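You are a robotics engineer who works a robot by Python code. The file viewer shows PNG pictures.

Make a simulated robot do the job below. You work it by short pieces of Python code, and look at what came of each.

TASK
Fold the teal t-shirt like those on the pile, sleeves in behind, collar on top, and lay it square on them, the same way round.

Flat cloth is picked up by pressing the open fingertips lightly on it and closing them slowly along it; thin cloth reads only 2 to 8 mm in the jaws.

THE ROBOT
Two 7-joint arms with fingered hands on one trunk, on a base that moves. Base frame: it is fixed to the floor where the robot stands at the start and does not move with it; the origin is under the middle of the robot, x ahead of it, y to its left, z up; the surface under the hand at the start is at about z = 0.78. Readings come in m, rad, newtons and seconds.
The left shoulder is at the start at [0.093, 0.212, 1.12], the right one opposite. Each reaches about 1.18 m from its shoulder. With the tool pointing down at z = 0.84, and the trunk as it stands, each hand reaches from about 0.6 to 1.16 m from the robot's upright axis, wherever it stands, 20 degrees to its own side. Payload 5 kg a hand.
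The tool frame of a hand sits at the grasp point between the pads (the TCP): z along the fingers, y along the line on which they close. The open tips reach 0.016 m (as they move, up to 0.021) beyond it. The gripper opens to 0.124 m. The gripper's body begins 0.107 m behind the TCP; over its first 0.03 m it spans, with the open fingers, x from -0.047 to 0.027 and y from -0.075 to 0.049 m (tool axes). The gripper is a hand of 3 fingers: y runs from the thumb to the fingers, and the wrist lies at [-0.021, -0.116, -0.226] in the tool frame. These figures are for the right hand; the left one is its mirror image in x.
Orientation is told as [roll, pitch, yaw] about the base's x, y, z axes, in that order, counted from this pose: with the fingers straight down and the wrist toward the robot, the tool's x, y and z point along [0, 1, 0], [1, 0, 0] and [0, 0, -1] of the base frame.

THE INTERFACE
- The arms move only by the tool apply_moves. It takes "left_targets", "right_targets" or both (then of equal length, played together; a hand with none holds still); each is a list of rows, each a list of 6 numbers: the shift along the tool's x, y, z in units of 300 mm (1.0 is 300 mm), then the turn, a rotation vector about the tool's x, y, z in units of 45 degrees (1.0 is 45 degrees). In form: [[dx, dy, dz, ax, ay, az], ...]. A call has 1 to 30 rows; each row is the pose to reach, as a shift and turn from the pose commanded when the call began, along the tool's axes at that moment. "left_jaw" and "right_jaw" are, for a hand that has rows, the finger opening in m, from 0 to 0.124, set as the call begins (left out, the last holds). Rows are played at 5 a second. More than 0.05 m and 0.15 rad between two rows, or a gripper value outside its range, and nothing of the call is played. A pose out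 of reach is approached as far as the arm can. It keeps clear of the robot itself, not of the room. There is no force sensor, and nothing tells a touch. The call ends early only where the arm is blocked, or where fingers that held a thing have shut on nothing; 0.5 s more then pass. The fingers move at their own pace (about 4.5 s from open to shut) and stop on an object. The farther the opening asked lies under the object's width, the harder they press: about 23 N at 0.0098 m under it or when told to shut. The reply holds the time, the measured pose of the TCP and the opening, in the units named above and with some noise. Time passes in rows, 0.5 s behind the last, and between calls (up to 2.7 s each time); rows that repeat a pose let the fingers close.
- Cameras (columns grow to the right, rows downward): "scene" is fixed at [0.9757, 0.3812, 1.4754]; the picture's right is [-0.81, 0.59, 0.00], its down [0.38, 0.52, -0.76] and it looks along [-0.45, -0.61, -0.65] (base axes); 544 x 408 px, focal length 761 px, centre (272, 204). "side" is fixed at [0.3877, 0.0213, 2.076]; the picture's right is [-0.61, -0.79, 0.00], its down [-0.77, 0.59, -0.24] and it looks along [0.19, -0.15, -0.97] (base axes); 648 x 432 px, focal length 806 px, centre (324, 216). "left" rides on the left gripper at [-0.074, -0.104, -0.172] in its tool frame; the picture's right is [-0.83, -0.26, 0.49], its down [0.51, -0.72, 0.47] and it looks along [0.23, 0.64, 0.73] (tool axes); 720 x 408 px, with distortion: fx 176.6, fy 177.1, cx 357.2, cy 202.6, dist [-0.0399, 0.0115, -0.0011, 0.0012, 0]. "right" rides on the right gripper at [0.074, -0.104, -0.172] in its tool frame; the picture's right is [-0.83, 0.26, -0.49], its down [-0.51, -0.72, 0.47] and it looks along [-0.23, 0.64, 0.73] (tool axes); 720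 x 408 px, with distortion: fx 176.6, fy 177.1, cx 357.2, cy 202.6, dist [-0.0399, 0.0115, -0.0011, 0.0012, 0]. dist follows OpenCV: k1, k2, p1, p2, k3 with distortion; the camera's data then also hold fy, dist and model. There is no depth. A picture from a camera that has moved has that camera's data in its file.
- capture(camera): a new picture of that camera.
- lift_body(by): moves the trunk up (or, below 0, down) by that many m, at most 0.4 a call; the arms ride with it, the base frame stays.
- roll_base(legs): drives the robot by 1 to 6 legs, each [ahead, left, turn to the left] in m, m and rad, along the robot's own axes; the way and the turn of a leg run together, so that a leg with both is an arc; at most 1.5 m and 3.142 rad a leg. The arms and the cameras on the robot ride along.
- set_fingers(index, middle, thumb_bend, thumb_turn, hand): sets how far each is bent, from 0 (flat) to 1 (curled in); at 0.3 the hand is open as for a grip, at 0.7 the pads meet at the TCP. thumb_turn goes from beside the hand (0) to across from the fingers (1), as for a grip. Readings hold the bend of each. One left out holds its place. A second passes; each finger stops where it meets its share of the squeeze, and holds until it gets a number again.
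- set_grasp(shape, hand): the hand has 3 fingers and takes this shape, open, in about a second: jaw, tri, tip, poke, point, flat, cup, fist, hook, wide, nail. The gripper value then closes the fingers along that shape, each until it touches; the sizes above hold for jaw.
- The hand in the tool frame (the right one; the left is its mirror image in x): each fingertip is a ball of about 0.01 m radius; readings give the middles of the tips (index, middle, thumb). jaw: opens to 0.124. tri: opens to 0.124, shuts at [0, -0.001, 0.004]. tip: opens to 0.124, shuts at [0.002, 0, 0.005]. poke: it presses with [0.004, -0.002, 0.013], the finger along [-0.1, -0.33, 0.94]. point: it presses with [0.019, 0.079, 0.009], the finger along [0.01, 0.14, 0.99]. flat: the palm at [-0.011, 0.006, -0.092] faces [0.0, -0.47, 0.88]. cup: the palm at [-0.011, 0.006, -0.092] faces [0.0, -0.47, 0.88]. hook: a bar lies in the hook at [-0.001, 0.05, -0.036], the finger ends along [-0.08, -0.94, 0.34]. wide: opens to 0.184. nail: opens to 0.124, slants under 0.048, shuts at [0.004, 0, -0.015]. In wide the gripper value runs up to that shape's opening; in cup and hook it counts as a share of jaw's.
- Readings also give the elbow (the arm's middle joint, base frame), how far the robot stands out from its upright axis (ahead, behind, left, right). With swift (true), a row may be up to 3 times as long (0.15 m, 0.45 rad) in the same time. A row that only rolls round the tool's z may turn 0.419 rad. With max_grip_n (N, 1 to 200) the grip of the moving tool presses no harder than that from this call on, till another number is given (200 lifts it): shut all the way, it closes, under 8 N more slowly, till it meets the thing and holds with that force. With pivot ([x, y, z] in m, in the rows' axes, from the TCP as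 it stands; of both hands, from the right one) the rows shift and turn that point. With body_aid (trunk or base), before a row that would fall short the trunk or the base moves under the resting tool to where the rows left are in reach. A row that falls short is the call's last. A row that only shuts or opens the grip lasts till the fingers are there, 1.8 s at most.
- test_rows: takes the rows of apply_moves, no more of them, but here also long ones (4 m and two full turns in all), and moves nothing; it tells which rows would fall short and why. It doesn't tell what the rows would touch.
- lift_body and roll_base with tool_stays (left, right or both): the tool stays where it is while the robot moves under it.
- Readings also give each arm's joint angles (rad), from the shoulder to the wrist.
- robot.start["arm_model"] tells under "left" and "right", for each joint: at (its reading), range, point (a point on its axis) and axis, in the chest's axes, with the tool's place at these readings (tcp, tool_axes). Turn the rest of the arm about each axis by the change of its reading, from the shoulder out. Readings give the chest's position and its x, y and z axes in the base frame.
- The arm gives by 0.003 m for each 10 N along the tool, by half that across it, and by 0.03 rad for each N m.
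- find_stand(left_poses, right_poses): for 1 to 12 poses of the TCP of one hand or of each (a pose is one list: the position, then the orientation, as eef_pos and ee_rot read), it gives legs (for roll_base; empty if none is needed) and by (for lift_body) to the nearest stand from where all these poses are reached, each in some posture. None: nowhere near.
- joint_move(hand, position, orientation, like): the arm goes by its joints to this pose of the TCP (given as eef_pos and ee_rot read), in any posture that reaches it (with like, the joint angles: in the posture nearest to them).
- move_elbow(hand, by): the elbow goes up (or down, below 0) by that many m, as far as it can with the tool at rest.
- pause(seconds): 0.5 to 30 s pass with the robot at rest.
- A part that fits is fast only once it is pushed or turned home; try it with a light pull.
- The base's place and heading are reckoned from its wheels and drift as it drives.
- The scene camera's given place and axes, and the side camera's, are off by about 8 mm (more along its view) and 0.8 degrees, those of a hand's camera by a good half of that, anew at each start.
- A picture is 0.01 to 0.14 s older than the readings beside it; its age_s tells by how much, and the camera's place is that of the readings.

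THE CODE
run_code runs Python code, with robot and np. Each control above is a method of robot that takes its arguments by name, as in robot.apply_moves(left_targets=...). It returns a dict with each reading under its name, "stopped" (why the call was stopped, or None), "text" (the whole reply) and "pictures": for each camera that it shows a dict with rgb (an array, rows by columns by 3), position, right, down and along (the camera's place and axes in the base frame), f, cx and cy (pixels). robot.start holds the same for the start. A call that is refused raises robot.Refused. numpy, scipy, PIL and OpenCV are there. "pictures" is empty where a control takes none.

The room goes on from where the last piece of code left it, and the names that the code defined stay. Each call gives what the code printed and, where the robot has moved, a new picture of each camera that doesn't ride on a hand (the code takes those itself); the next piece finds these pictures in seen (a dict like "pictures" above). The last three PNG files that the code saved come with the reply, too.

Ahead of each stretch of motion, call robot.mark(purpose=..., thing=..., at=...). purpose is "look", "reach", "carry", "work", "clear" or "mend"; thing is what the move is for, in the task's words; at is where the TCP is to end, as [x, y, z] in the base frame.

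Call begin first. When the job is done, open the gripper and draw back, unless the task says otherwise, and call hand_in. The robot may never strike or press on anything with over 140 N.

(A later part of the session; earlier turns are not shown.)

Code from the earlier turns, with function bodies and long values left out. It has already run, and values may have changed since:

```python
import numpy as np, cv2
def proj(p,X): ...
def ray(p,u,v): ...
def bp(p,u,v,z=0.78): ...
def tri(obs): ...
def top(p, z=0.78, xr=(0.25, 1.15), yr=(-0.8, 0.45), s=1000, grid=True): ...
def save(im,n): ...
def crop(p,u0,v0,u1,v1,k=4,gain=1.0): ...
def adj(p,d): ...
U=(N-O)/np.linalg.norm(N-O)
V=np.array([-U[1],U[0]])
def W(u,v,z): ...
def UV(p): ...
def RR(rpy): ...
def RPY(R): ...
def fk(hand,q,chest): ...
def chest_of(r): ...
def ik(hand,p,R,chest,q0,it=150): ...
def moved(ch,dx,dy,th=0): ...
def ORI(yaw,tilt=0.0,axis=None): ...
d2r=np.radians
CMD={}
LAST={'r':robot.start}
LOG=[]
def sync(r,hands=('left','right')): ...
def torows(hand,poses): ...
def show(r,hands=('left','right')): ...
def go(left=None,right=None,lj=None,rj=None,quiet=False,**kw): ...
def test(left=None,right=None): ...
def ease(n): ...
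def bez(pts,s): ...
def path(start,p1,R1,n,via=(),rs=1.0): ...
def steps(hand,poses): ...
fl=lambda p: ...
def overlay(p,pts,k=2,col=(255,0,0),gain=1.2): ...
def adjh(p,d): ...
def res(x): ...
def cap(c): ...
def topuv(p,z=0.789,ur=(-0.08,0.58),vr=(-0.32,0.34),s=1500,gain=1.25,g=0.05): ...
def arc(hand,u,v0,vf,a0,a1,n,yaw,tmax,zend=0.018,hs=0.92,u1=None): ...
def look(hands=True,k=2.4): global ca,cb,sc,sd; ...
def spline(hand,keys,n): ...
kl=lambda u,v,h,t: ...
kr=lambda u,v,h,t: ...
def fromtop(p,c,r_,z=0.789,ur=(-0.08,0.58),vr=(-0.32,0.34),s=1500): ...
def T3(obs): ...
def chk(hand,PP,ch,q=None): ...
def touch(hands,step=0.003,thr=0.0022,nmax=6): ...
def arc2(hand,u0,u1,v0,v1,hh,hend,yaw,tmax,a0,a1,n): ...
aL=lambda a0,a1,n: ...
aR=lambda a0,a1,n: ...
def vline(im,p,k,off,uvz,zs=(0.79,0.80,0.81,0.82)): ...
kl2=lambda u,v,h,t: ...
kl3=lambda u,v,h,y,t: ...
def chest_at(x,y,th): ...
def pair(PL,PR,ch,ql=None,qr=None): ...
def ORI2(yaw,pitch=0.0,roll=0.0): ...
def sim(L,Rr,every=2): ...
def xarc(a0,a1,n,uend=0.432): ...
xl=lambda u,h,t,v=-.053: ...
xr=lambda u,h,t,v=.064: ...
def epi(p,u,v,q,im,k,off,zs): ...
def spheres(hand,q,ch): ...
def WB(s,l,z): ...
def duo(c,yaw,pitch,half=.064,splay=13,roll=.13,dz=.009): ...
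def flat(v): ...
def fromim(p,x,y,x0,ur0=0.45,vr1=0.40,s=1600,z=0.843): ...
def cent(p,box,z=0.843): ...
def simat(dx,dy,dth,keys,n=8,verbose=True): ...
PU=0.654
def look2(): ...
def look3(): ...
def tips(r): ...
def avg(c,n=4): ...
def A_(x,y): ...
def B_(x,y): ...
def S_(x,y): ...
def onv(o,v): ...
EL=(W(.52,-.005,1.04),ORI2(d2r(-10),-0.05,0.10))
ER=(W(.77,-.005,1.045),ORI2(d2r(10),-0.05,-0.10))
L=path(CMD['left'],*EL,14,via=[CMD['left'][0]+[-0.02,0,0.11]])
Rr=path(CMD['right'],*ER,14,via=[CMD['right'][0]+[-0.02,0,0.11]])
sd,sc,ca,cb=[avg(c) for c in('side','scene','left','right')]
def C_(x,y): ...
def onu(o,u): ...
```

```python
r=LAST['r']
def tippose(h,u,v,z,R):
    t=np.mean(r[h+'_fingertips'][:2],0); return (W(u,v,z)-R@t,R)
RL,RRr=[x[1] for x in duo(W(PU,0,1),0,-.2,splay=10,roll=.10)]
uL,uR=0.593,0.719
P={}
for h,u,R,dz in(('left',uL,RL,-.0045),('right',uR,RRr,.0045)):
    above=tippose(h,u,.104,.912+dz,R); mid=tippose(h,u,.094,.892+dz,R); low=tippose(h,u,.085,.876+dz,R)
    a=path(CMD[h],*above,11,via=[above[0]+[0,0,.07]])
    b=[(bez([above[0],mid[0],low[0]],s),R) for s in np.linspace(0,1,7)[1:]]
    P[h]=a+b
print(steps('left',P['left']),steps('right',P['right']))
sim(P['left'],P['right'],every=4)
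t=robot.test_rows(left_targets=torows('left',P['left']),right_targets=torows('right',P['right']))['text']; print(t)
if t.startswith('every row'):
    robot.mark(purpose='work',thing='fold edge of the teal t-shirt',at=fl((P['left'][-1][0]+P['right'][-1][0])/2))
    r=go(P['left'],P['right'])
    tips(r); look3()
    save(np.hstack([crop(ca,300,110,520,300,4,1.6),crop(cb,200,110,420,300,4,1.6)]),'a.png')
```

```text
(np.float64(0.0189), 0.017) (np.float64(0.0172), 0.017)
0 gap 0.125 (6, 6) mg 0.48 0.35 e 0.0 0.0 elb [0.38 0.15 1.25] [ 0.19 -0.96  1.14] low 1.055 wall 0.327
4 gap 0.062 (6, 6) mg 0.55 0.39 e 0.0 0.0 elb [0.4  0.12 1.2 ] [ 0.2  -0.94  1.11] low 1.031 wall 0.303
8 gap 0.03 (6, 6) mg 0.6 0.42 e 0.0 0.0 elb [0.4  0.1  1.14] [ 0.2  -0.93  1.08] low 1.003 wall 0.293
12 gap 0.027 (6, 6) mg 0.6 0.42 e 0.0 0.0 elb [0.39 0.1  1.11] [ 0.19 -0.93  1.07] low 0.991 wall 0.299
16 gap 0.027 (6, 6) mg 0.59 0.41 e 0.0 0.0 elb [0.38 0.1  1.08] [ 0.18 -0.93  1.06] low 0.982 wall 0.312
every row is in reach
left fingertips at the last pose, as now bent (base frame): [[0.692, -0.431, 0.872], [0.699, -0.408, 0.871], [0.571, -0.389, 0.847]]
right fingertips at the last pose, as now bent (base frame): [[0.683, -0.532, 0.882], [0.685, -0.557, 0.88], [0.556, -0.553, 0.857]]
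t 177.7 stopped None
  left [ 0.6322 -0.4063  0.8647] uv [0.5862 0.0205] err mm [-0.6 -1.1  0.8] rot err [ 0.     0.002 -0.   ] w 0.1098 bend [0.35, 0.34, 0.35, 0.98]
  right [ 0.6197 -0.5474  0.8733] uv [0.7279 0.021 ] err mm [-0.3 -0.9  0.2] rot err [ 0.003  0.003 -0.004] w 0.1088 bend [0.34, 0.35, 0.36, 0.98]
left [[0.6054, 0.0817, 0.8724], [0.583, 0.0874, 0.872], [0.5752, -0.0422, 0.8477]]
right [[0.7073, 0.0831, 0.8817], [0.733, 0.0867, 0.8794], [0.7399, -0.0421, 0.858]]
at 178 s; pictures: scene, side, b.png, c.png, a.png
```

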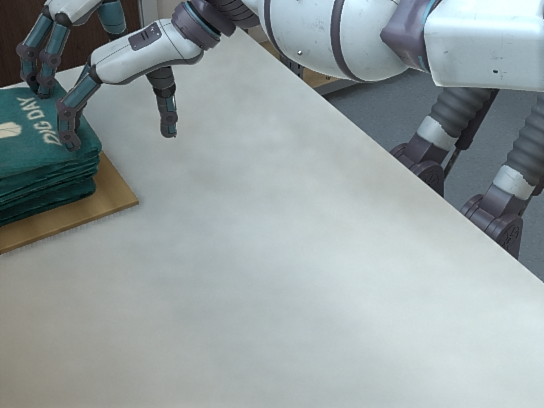

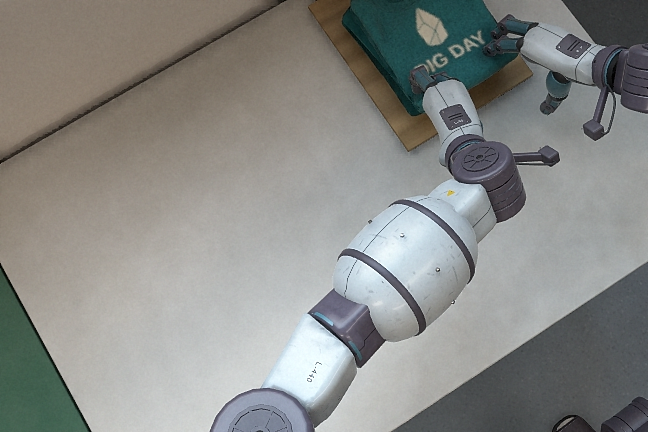

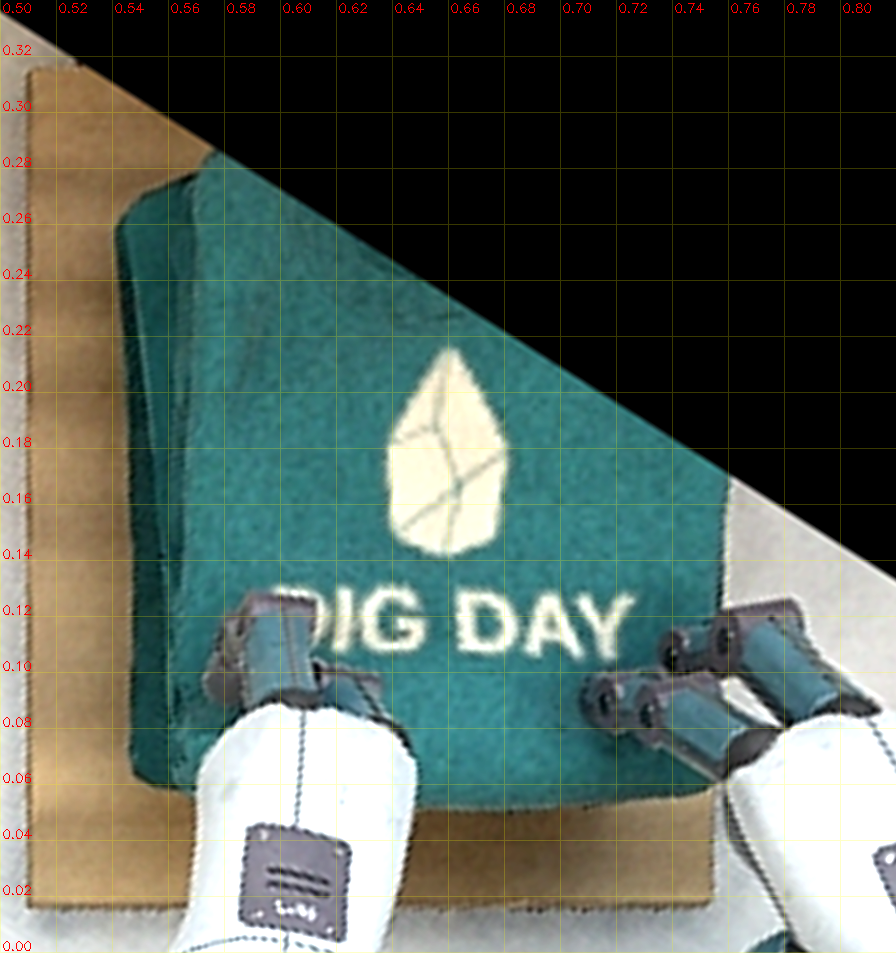

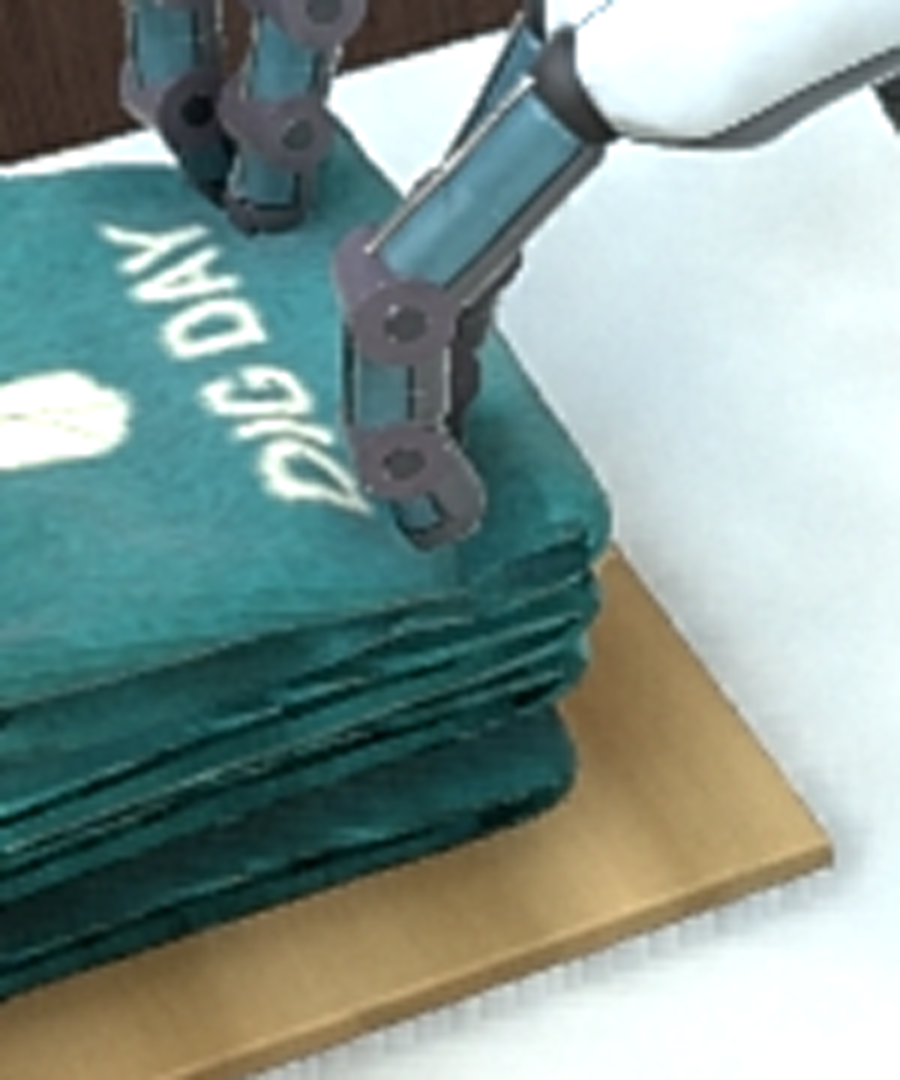

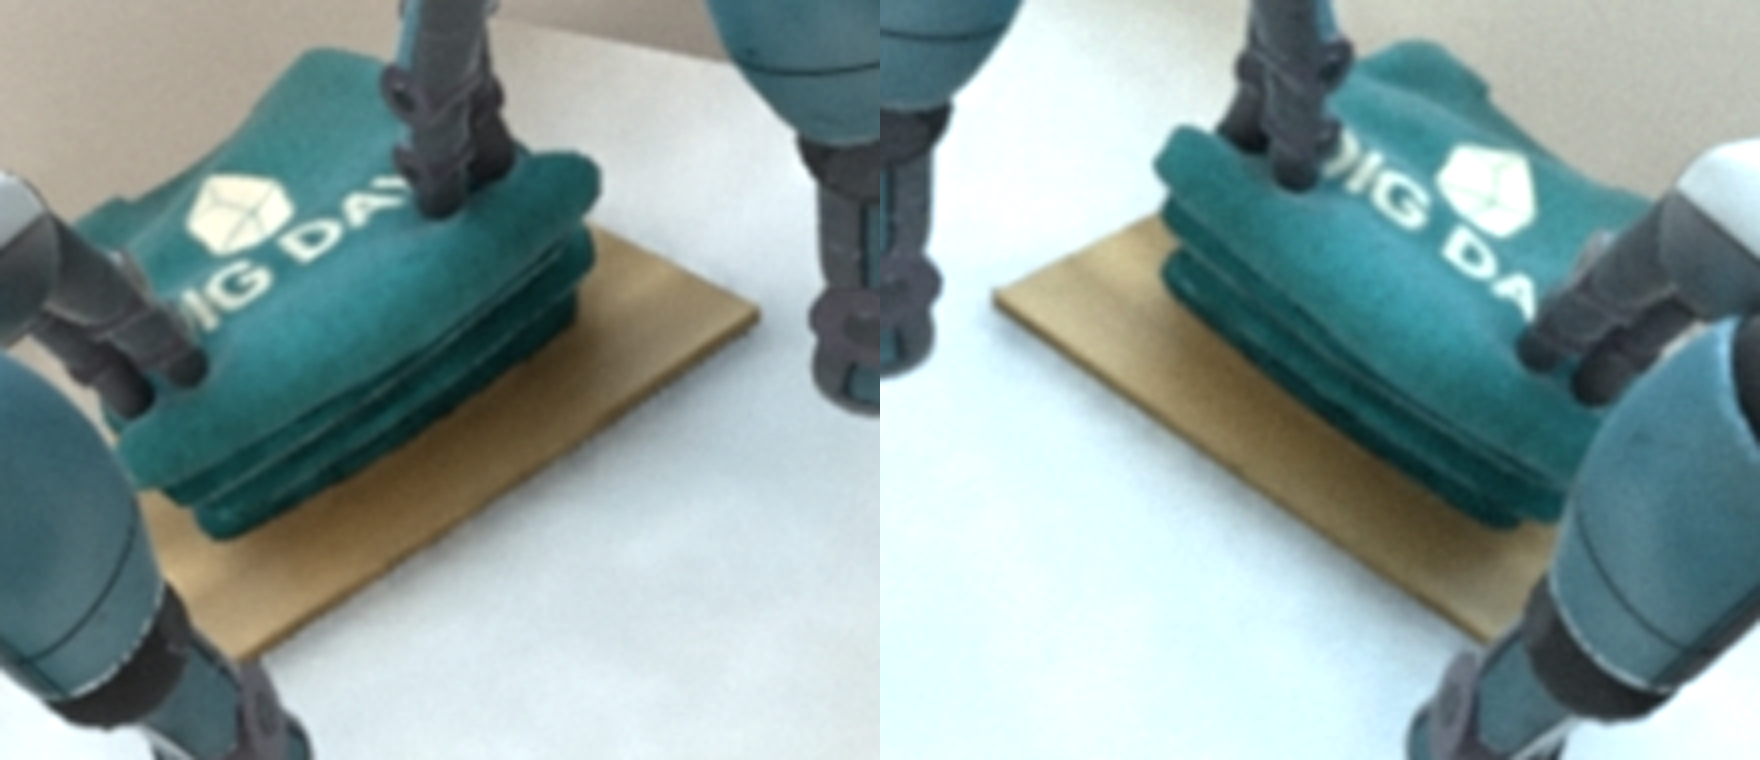

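```python
EL=(W(.43,-.03,1.04),ORI2(d2r(-10),-0.08,0.10)); ER=(W(.77,-.03,1.045),ORI2(d2r(10),-0.08,-0.10))
L=path(CMD['left'],*EL,15,via=[CMD['left'][0]+[0,0,0.13]]); Rr=path(CMD['right'],*ER,15,via=[CMD['right'][0]+[0,0,0.13]])
print(steps('left',L),steps('right',Rr))
sim(L,Rr,every=7)
robot.mark(purpose='clear',thing='folded teal t-shirt on the pile',at=fl((EL[0]+ER[0])/2))
r=go(L,Rr)
sd,sc,ca,cb=[avg(c) for c in('side','scene','left','right')]
save(np.hstack([topuv(p,z=0.868,ur=(0.50,0.82),vr=(0.0,0.36),s=2400,gain=1.6,g=0.05) for p in(ca,cb)]),'a.png')
save(topuv(sd,z=0.868,ur=(0.50,0.82),vr=(0.0,0.34),s=2800,gain=1.7,g=0.02),'b.png')
save(crop(sc,0,60,150,240,6,1.6),'c.png')
```

```text
(np.float64(0.0209), 0.01) (np.float64(0.0164), 0.01)
0 gap 0.028 (6, 6) mg 0.58 0.4 e 0.0 0.0 elb [0.4  0.1  1.14] [ 0.18 -0.93  1.05] low 0.974 wall 0.312
7 gap 0.087 (6, 6) mg 0.47 0.33 e 0.0 0.0 elb [0.38 0.15 1.18] [ 0.19 -0.95  1.1 ] low 1.025 wall 0.324
14 gap 0.228 (6, 6) mg 0.36 0.27 e 0.0 0.0 elb [0.31 0.24 1.22] [ 0.16 -0.97  1.16] low 1.127 wall 0.358
t 181.2 stopped None
  left [ 0.5959 -0.2472  1.0406] uv [ 0.4311 -0.0302] err mm [-0.3 -1.1  0.6] rot err [-0.003 -0.002 -0.004] w 0.1094 bend [0.35, 0.35, 0.35, 0.98]
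  right [ 0.5651 -0.5858  1.0451] uv [ 0.7711 -0.0299] err mm [ 0.  -1.1  0.1] rot err [-0.004 -0.003  0.004] w 0.1088 bend [0.34, 0.35, 0.36, 0.98]
at 181 s; pictures: scene, side, a.png, b.png, c.png
```

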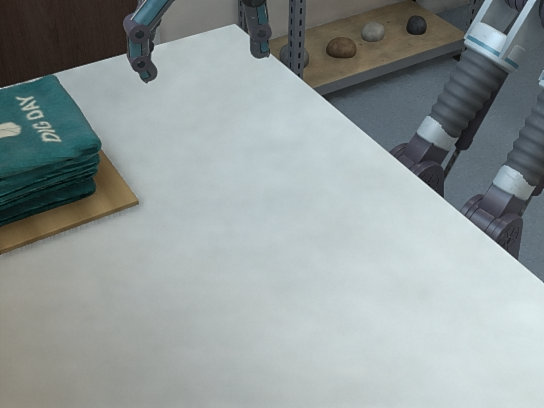

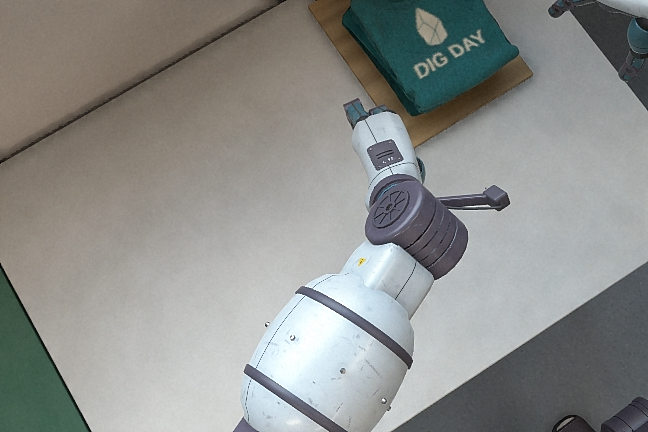

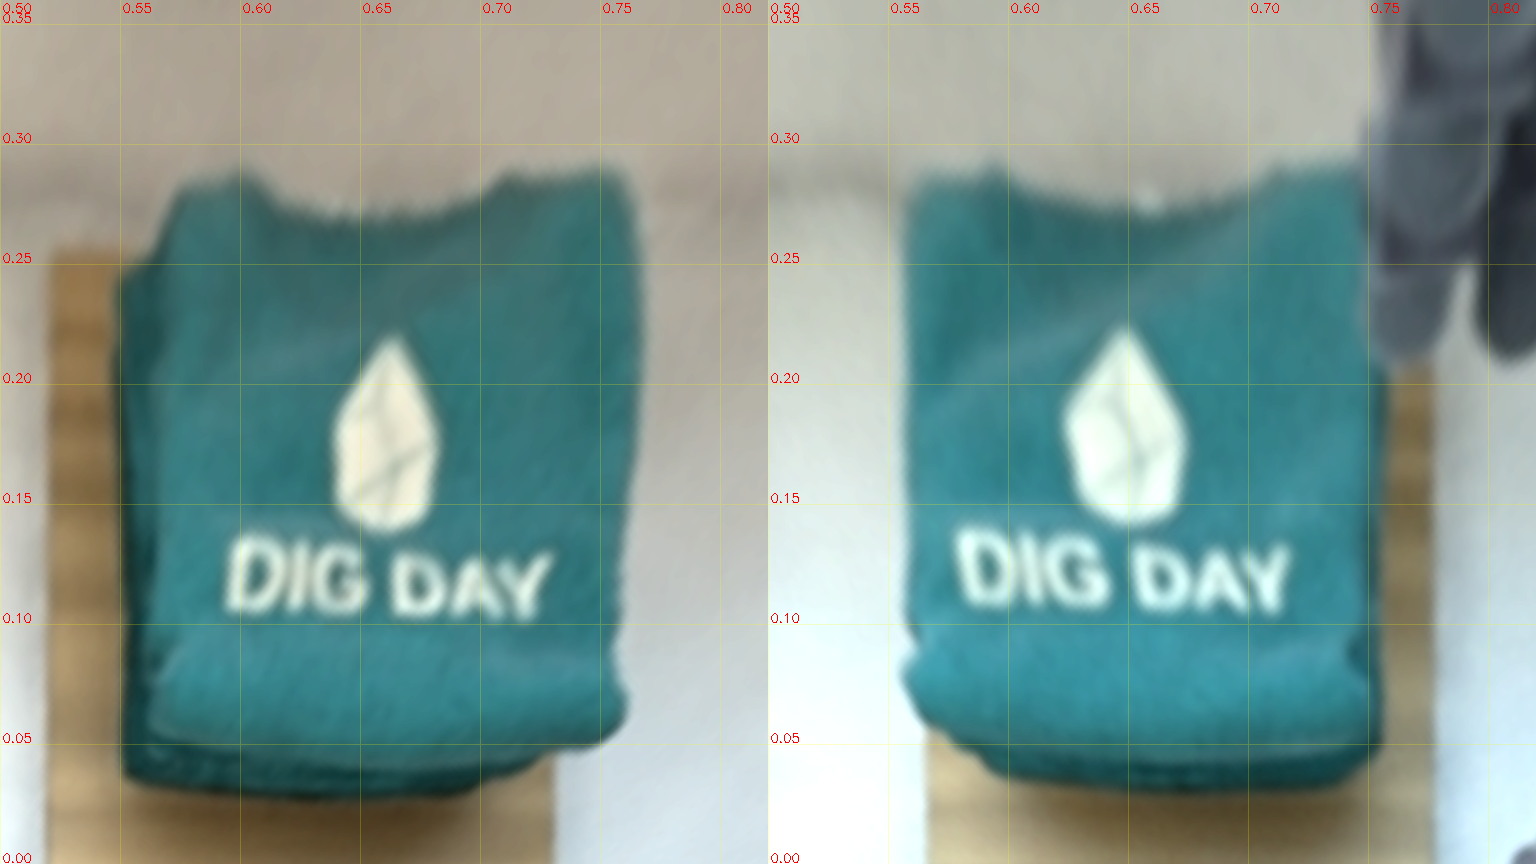

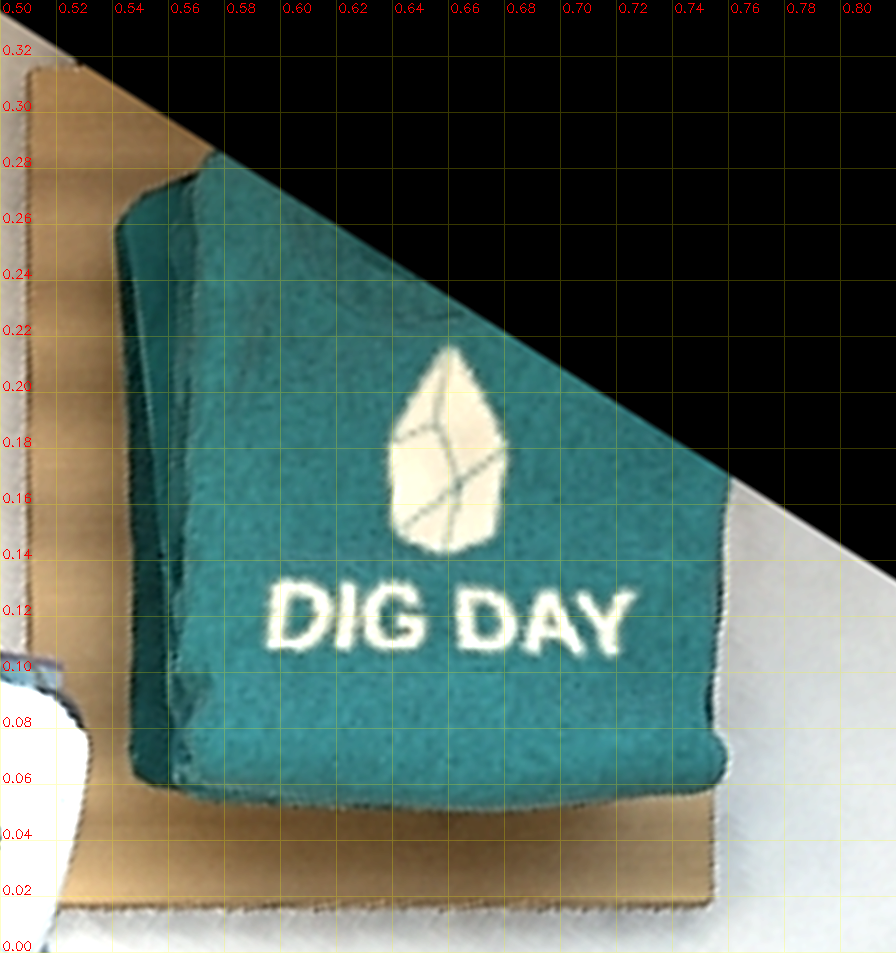

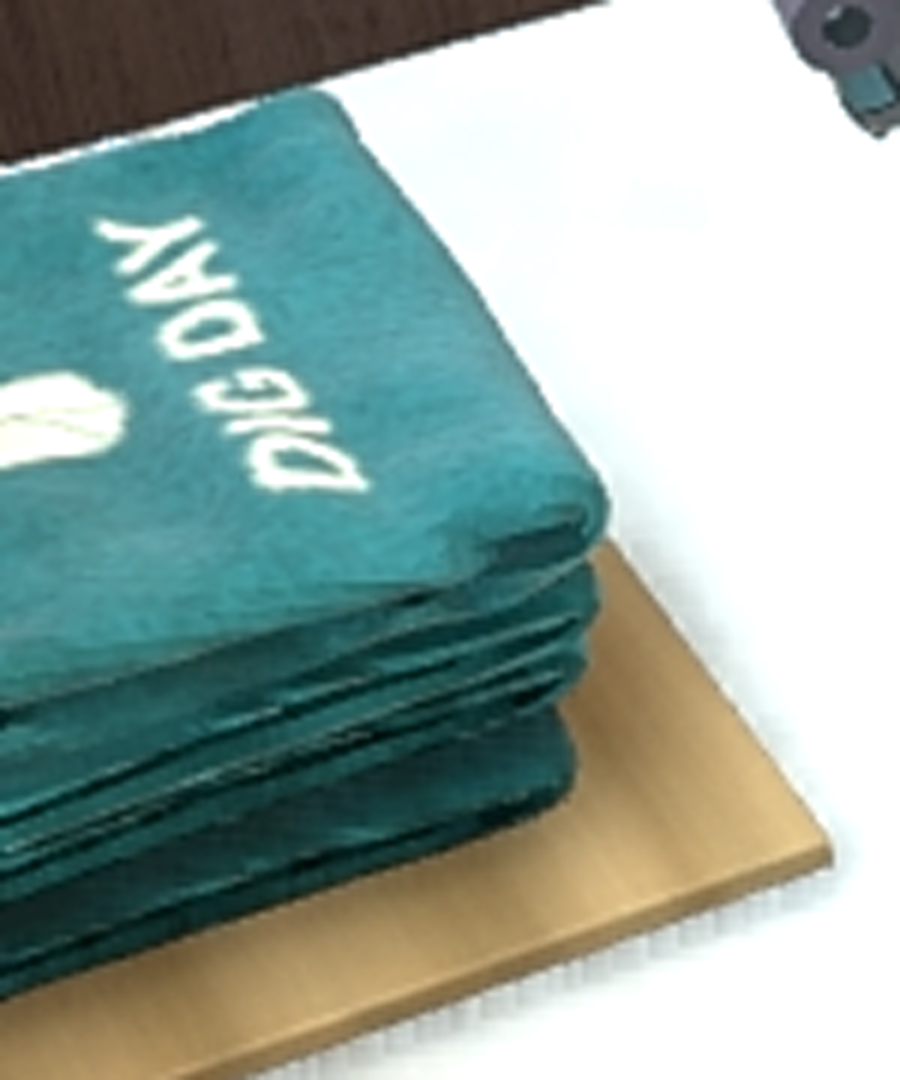

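```python
s0=robot.start['pictures']
save(np.hstack([crop(s0['side'],290,0,560,170,3,1.5),crop(sd,290,0,560,170,3,1.5)]),'a.png')
save(np.hstack([crop(s0['scene'],0,0,544,408,1.5,1.2),crop(sc,0,0,544,408,1.5,1.2)]),'b.png')
```

```text
at 181 s; pictures: a.png, b.png
```

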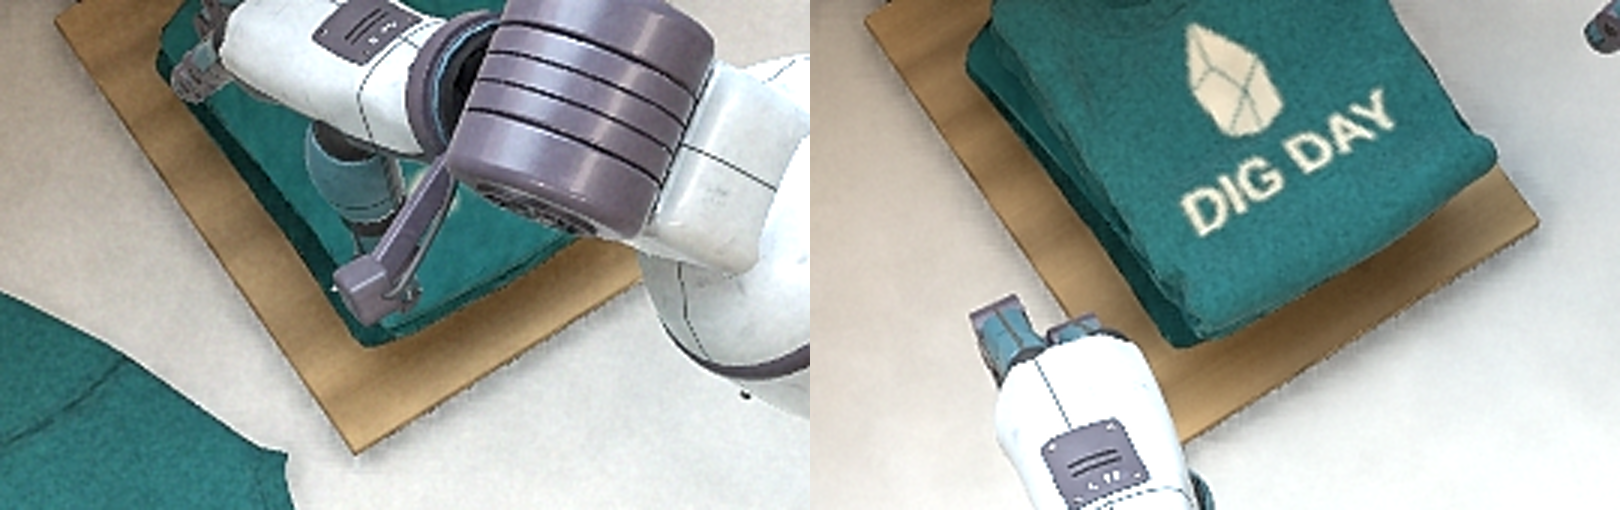

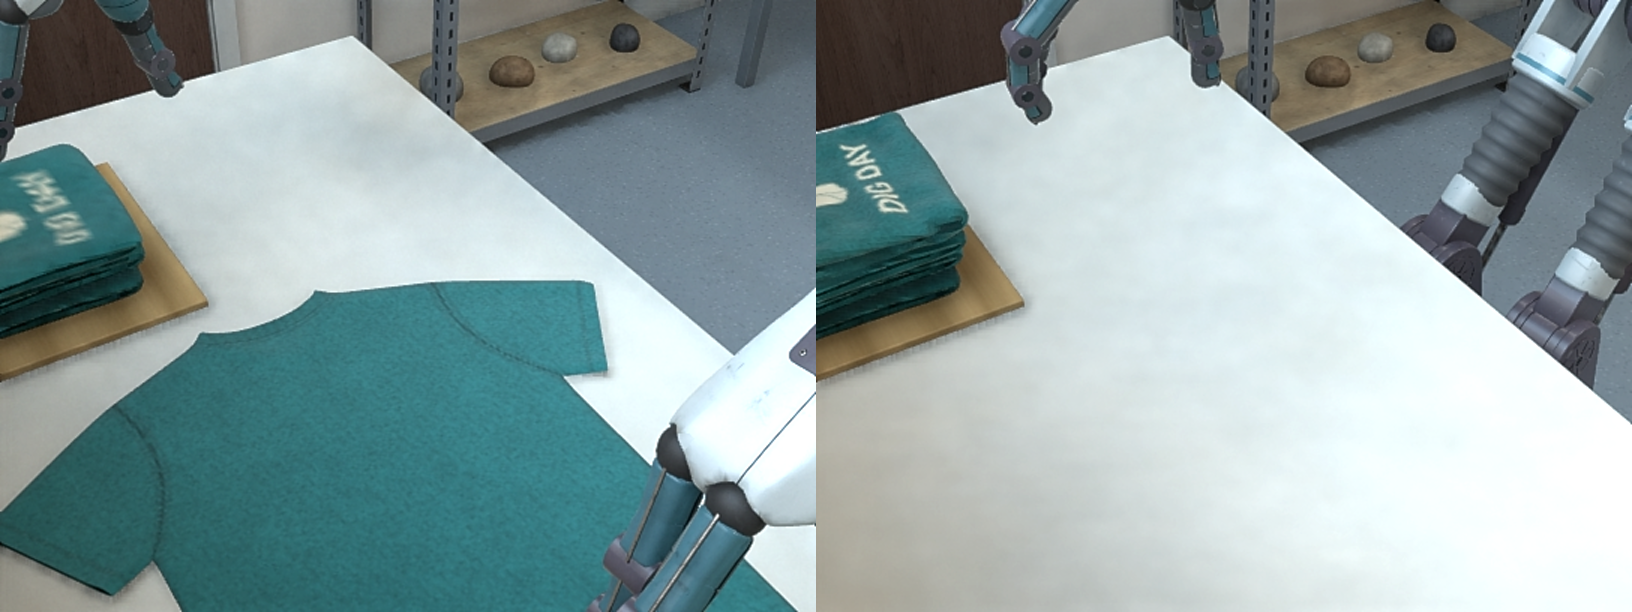

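Request:
hand_in()

```text
Handed in.
```

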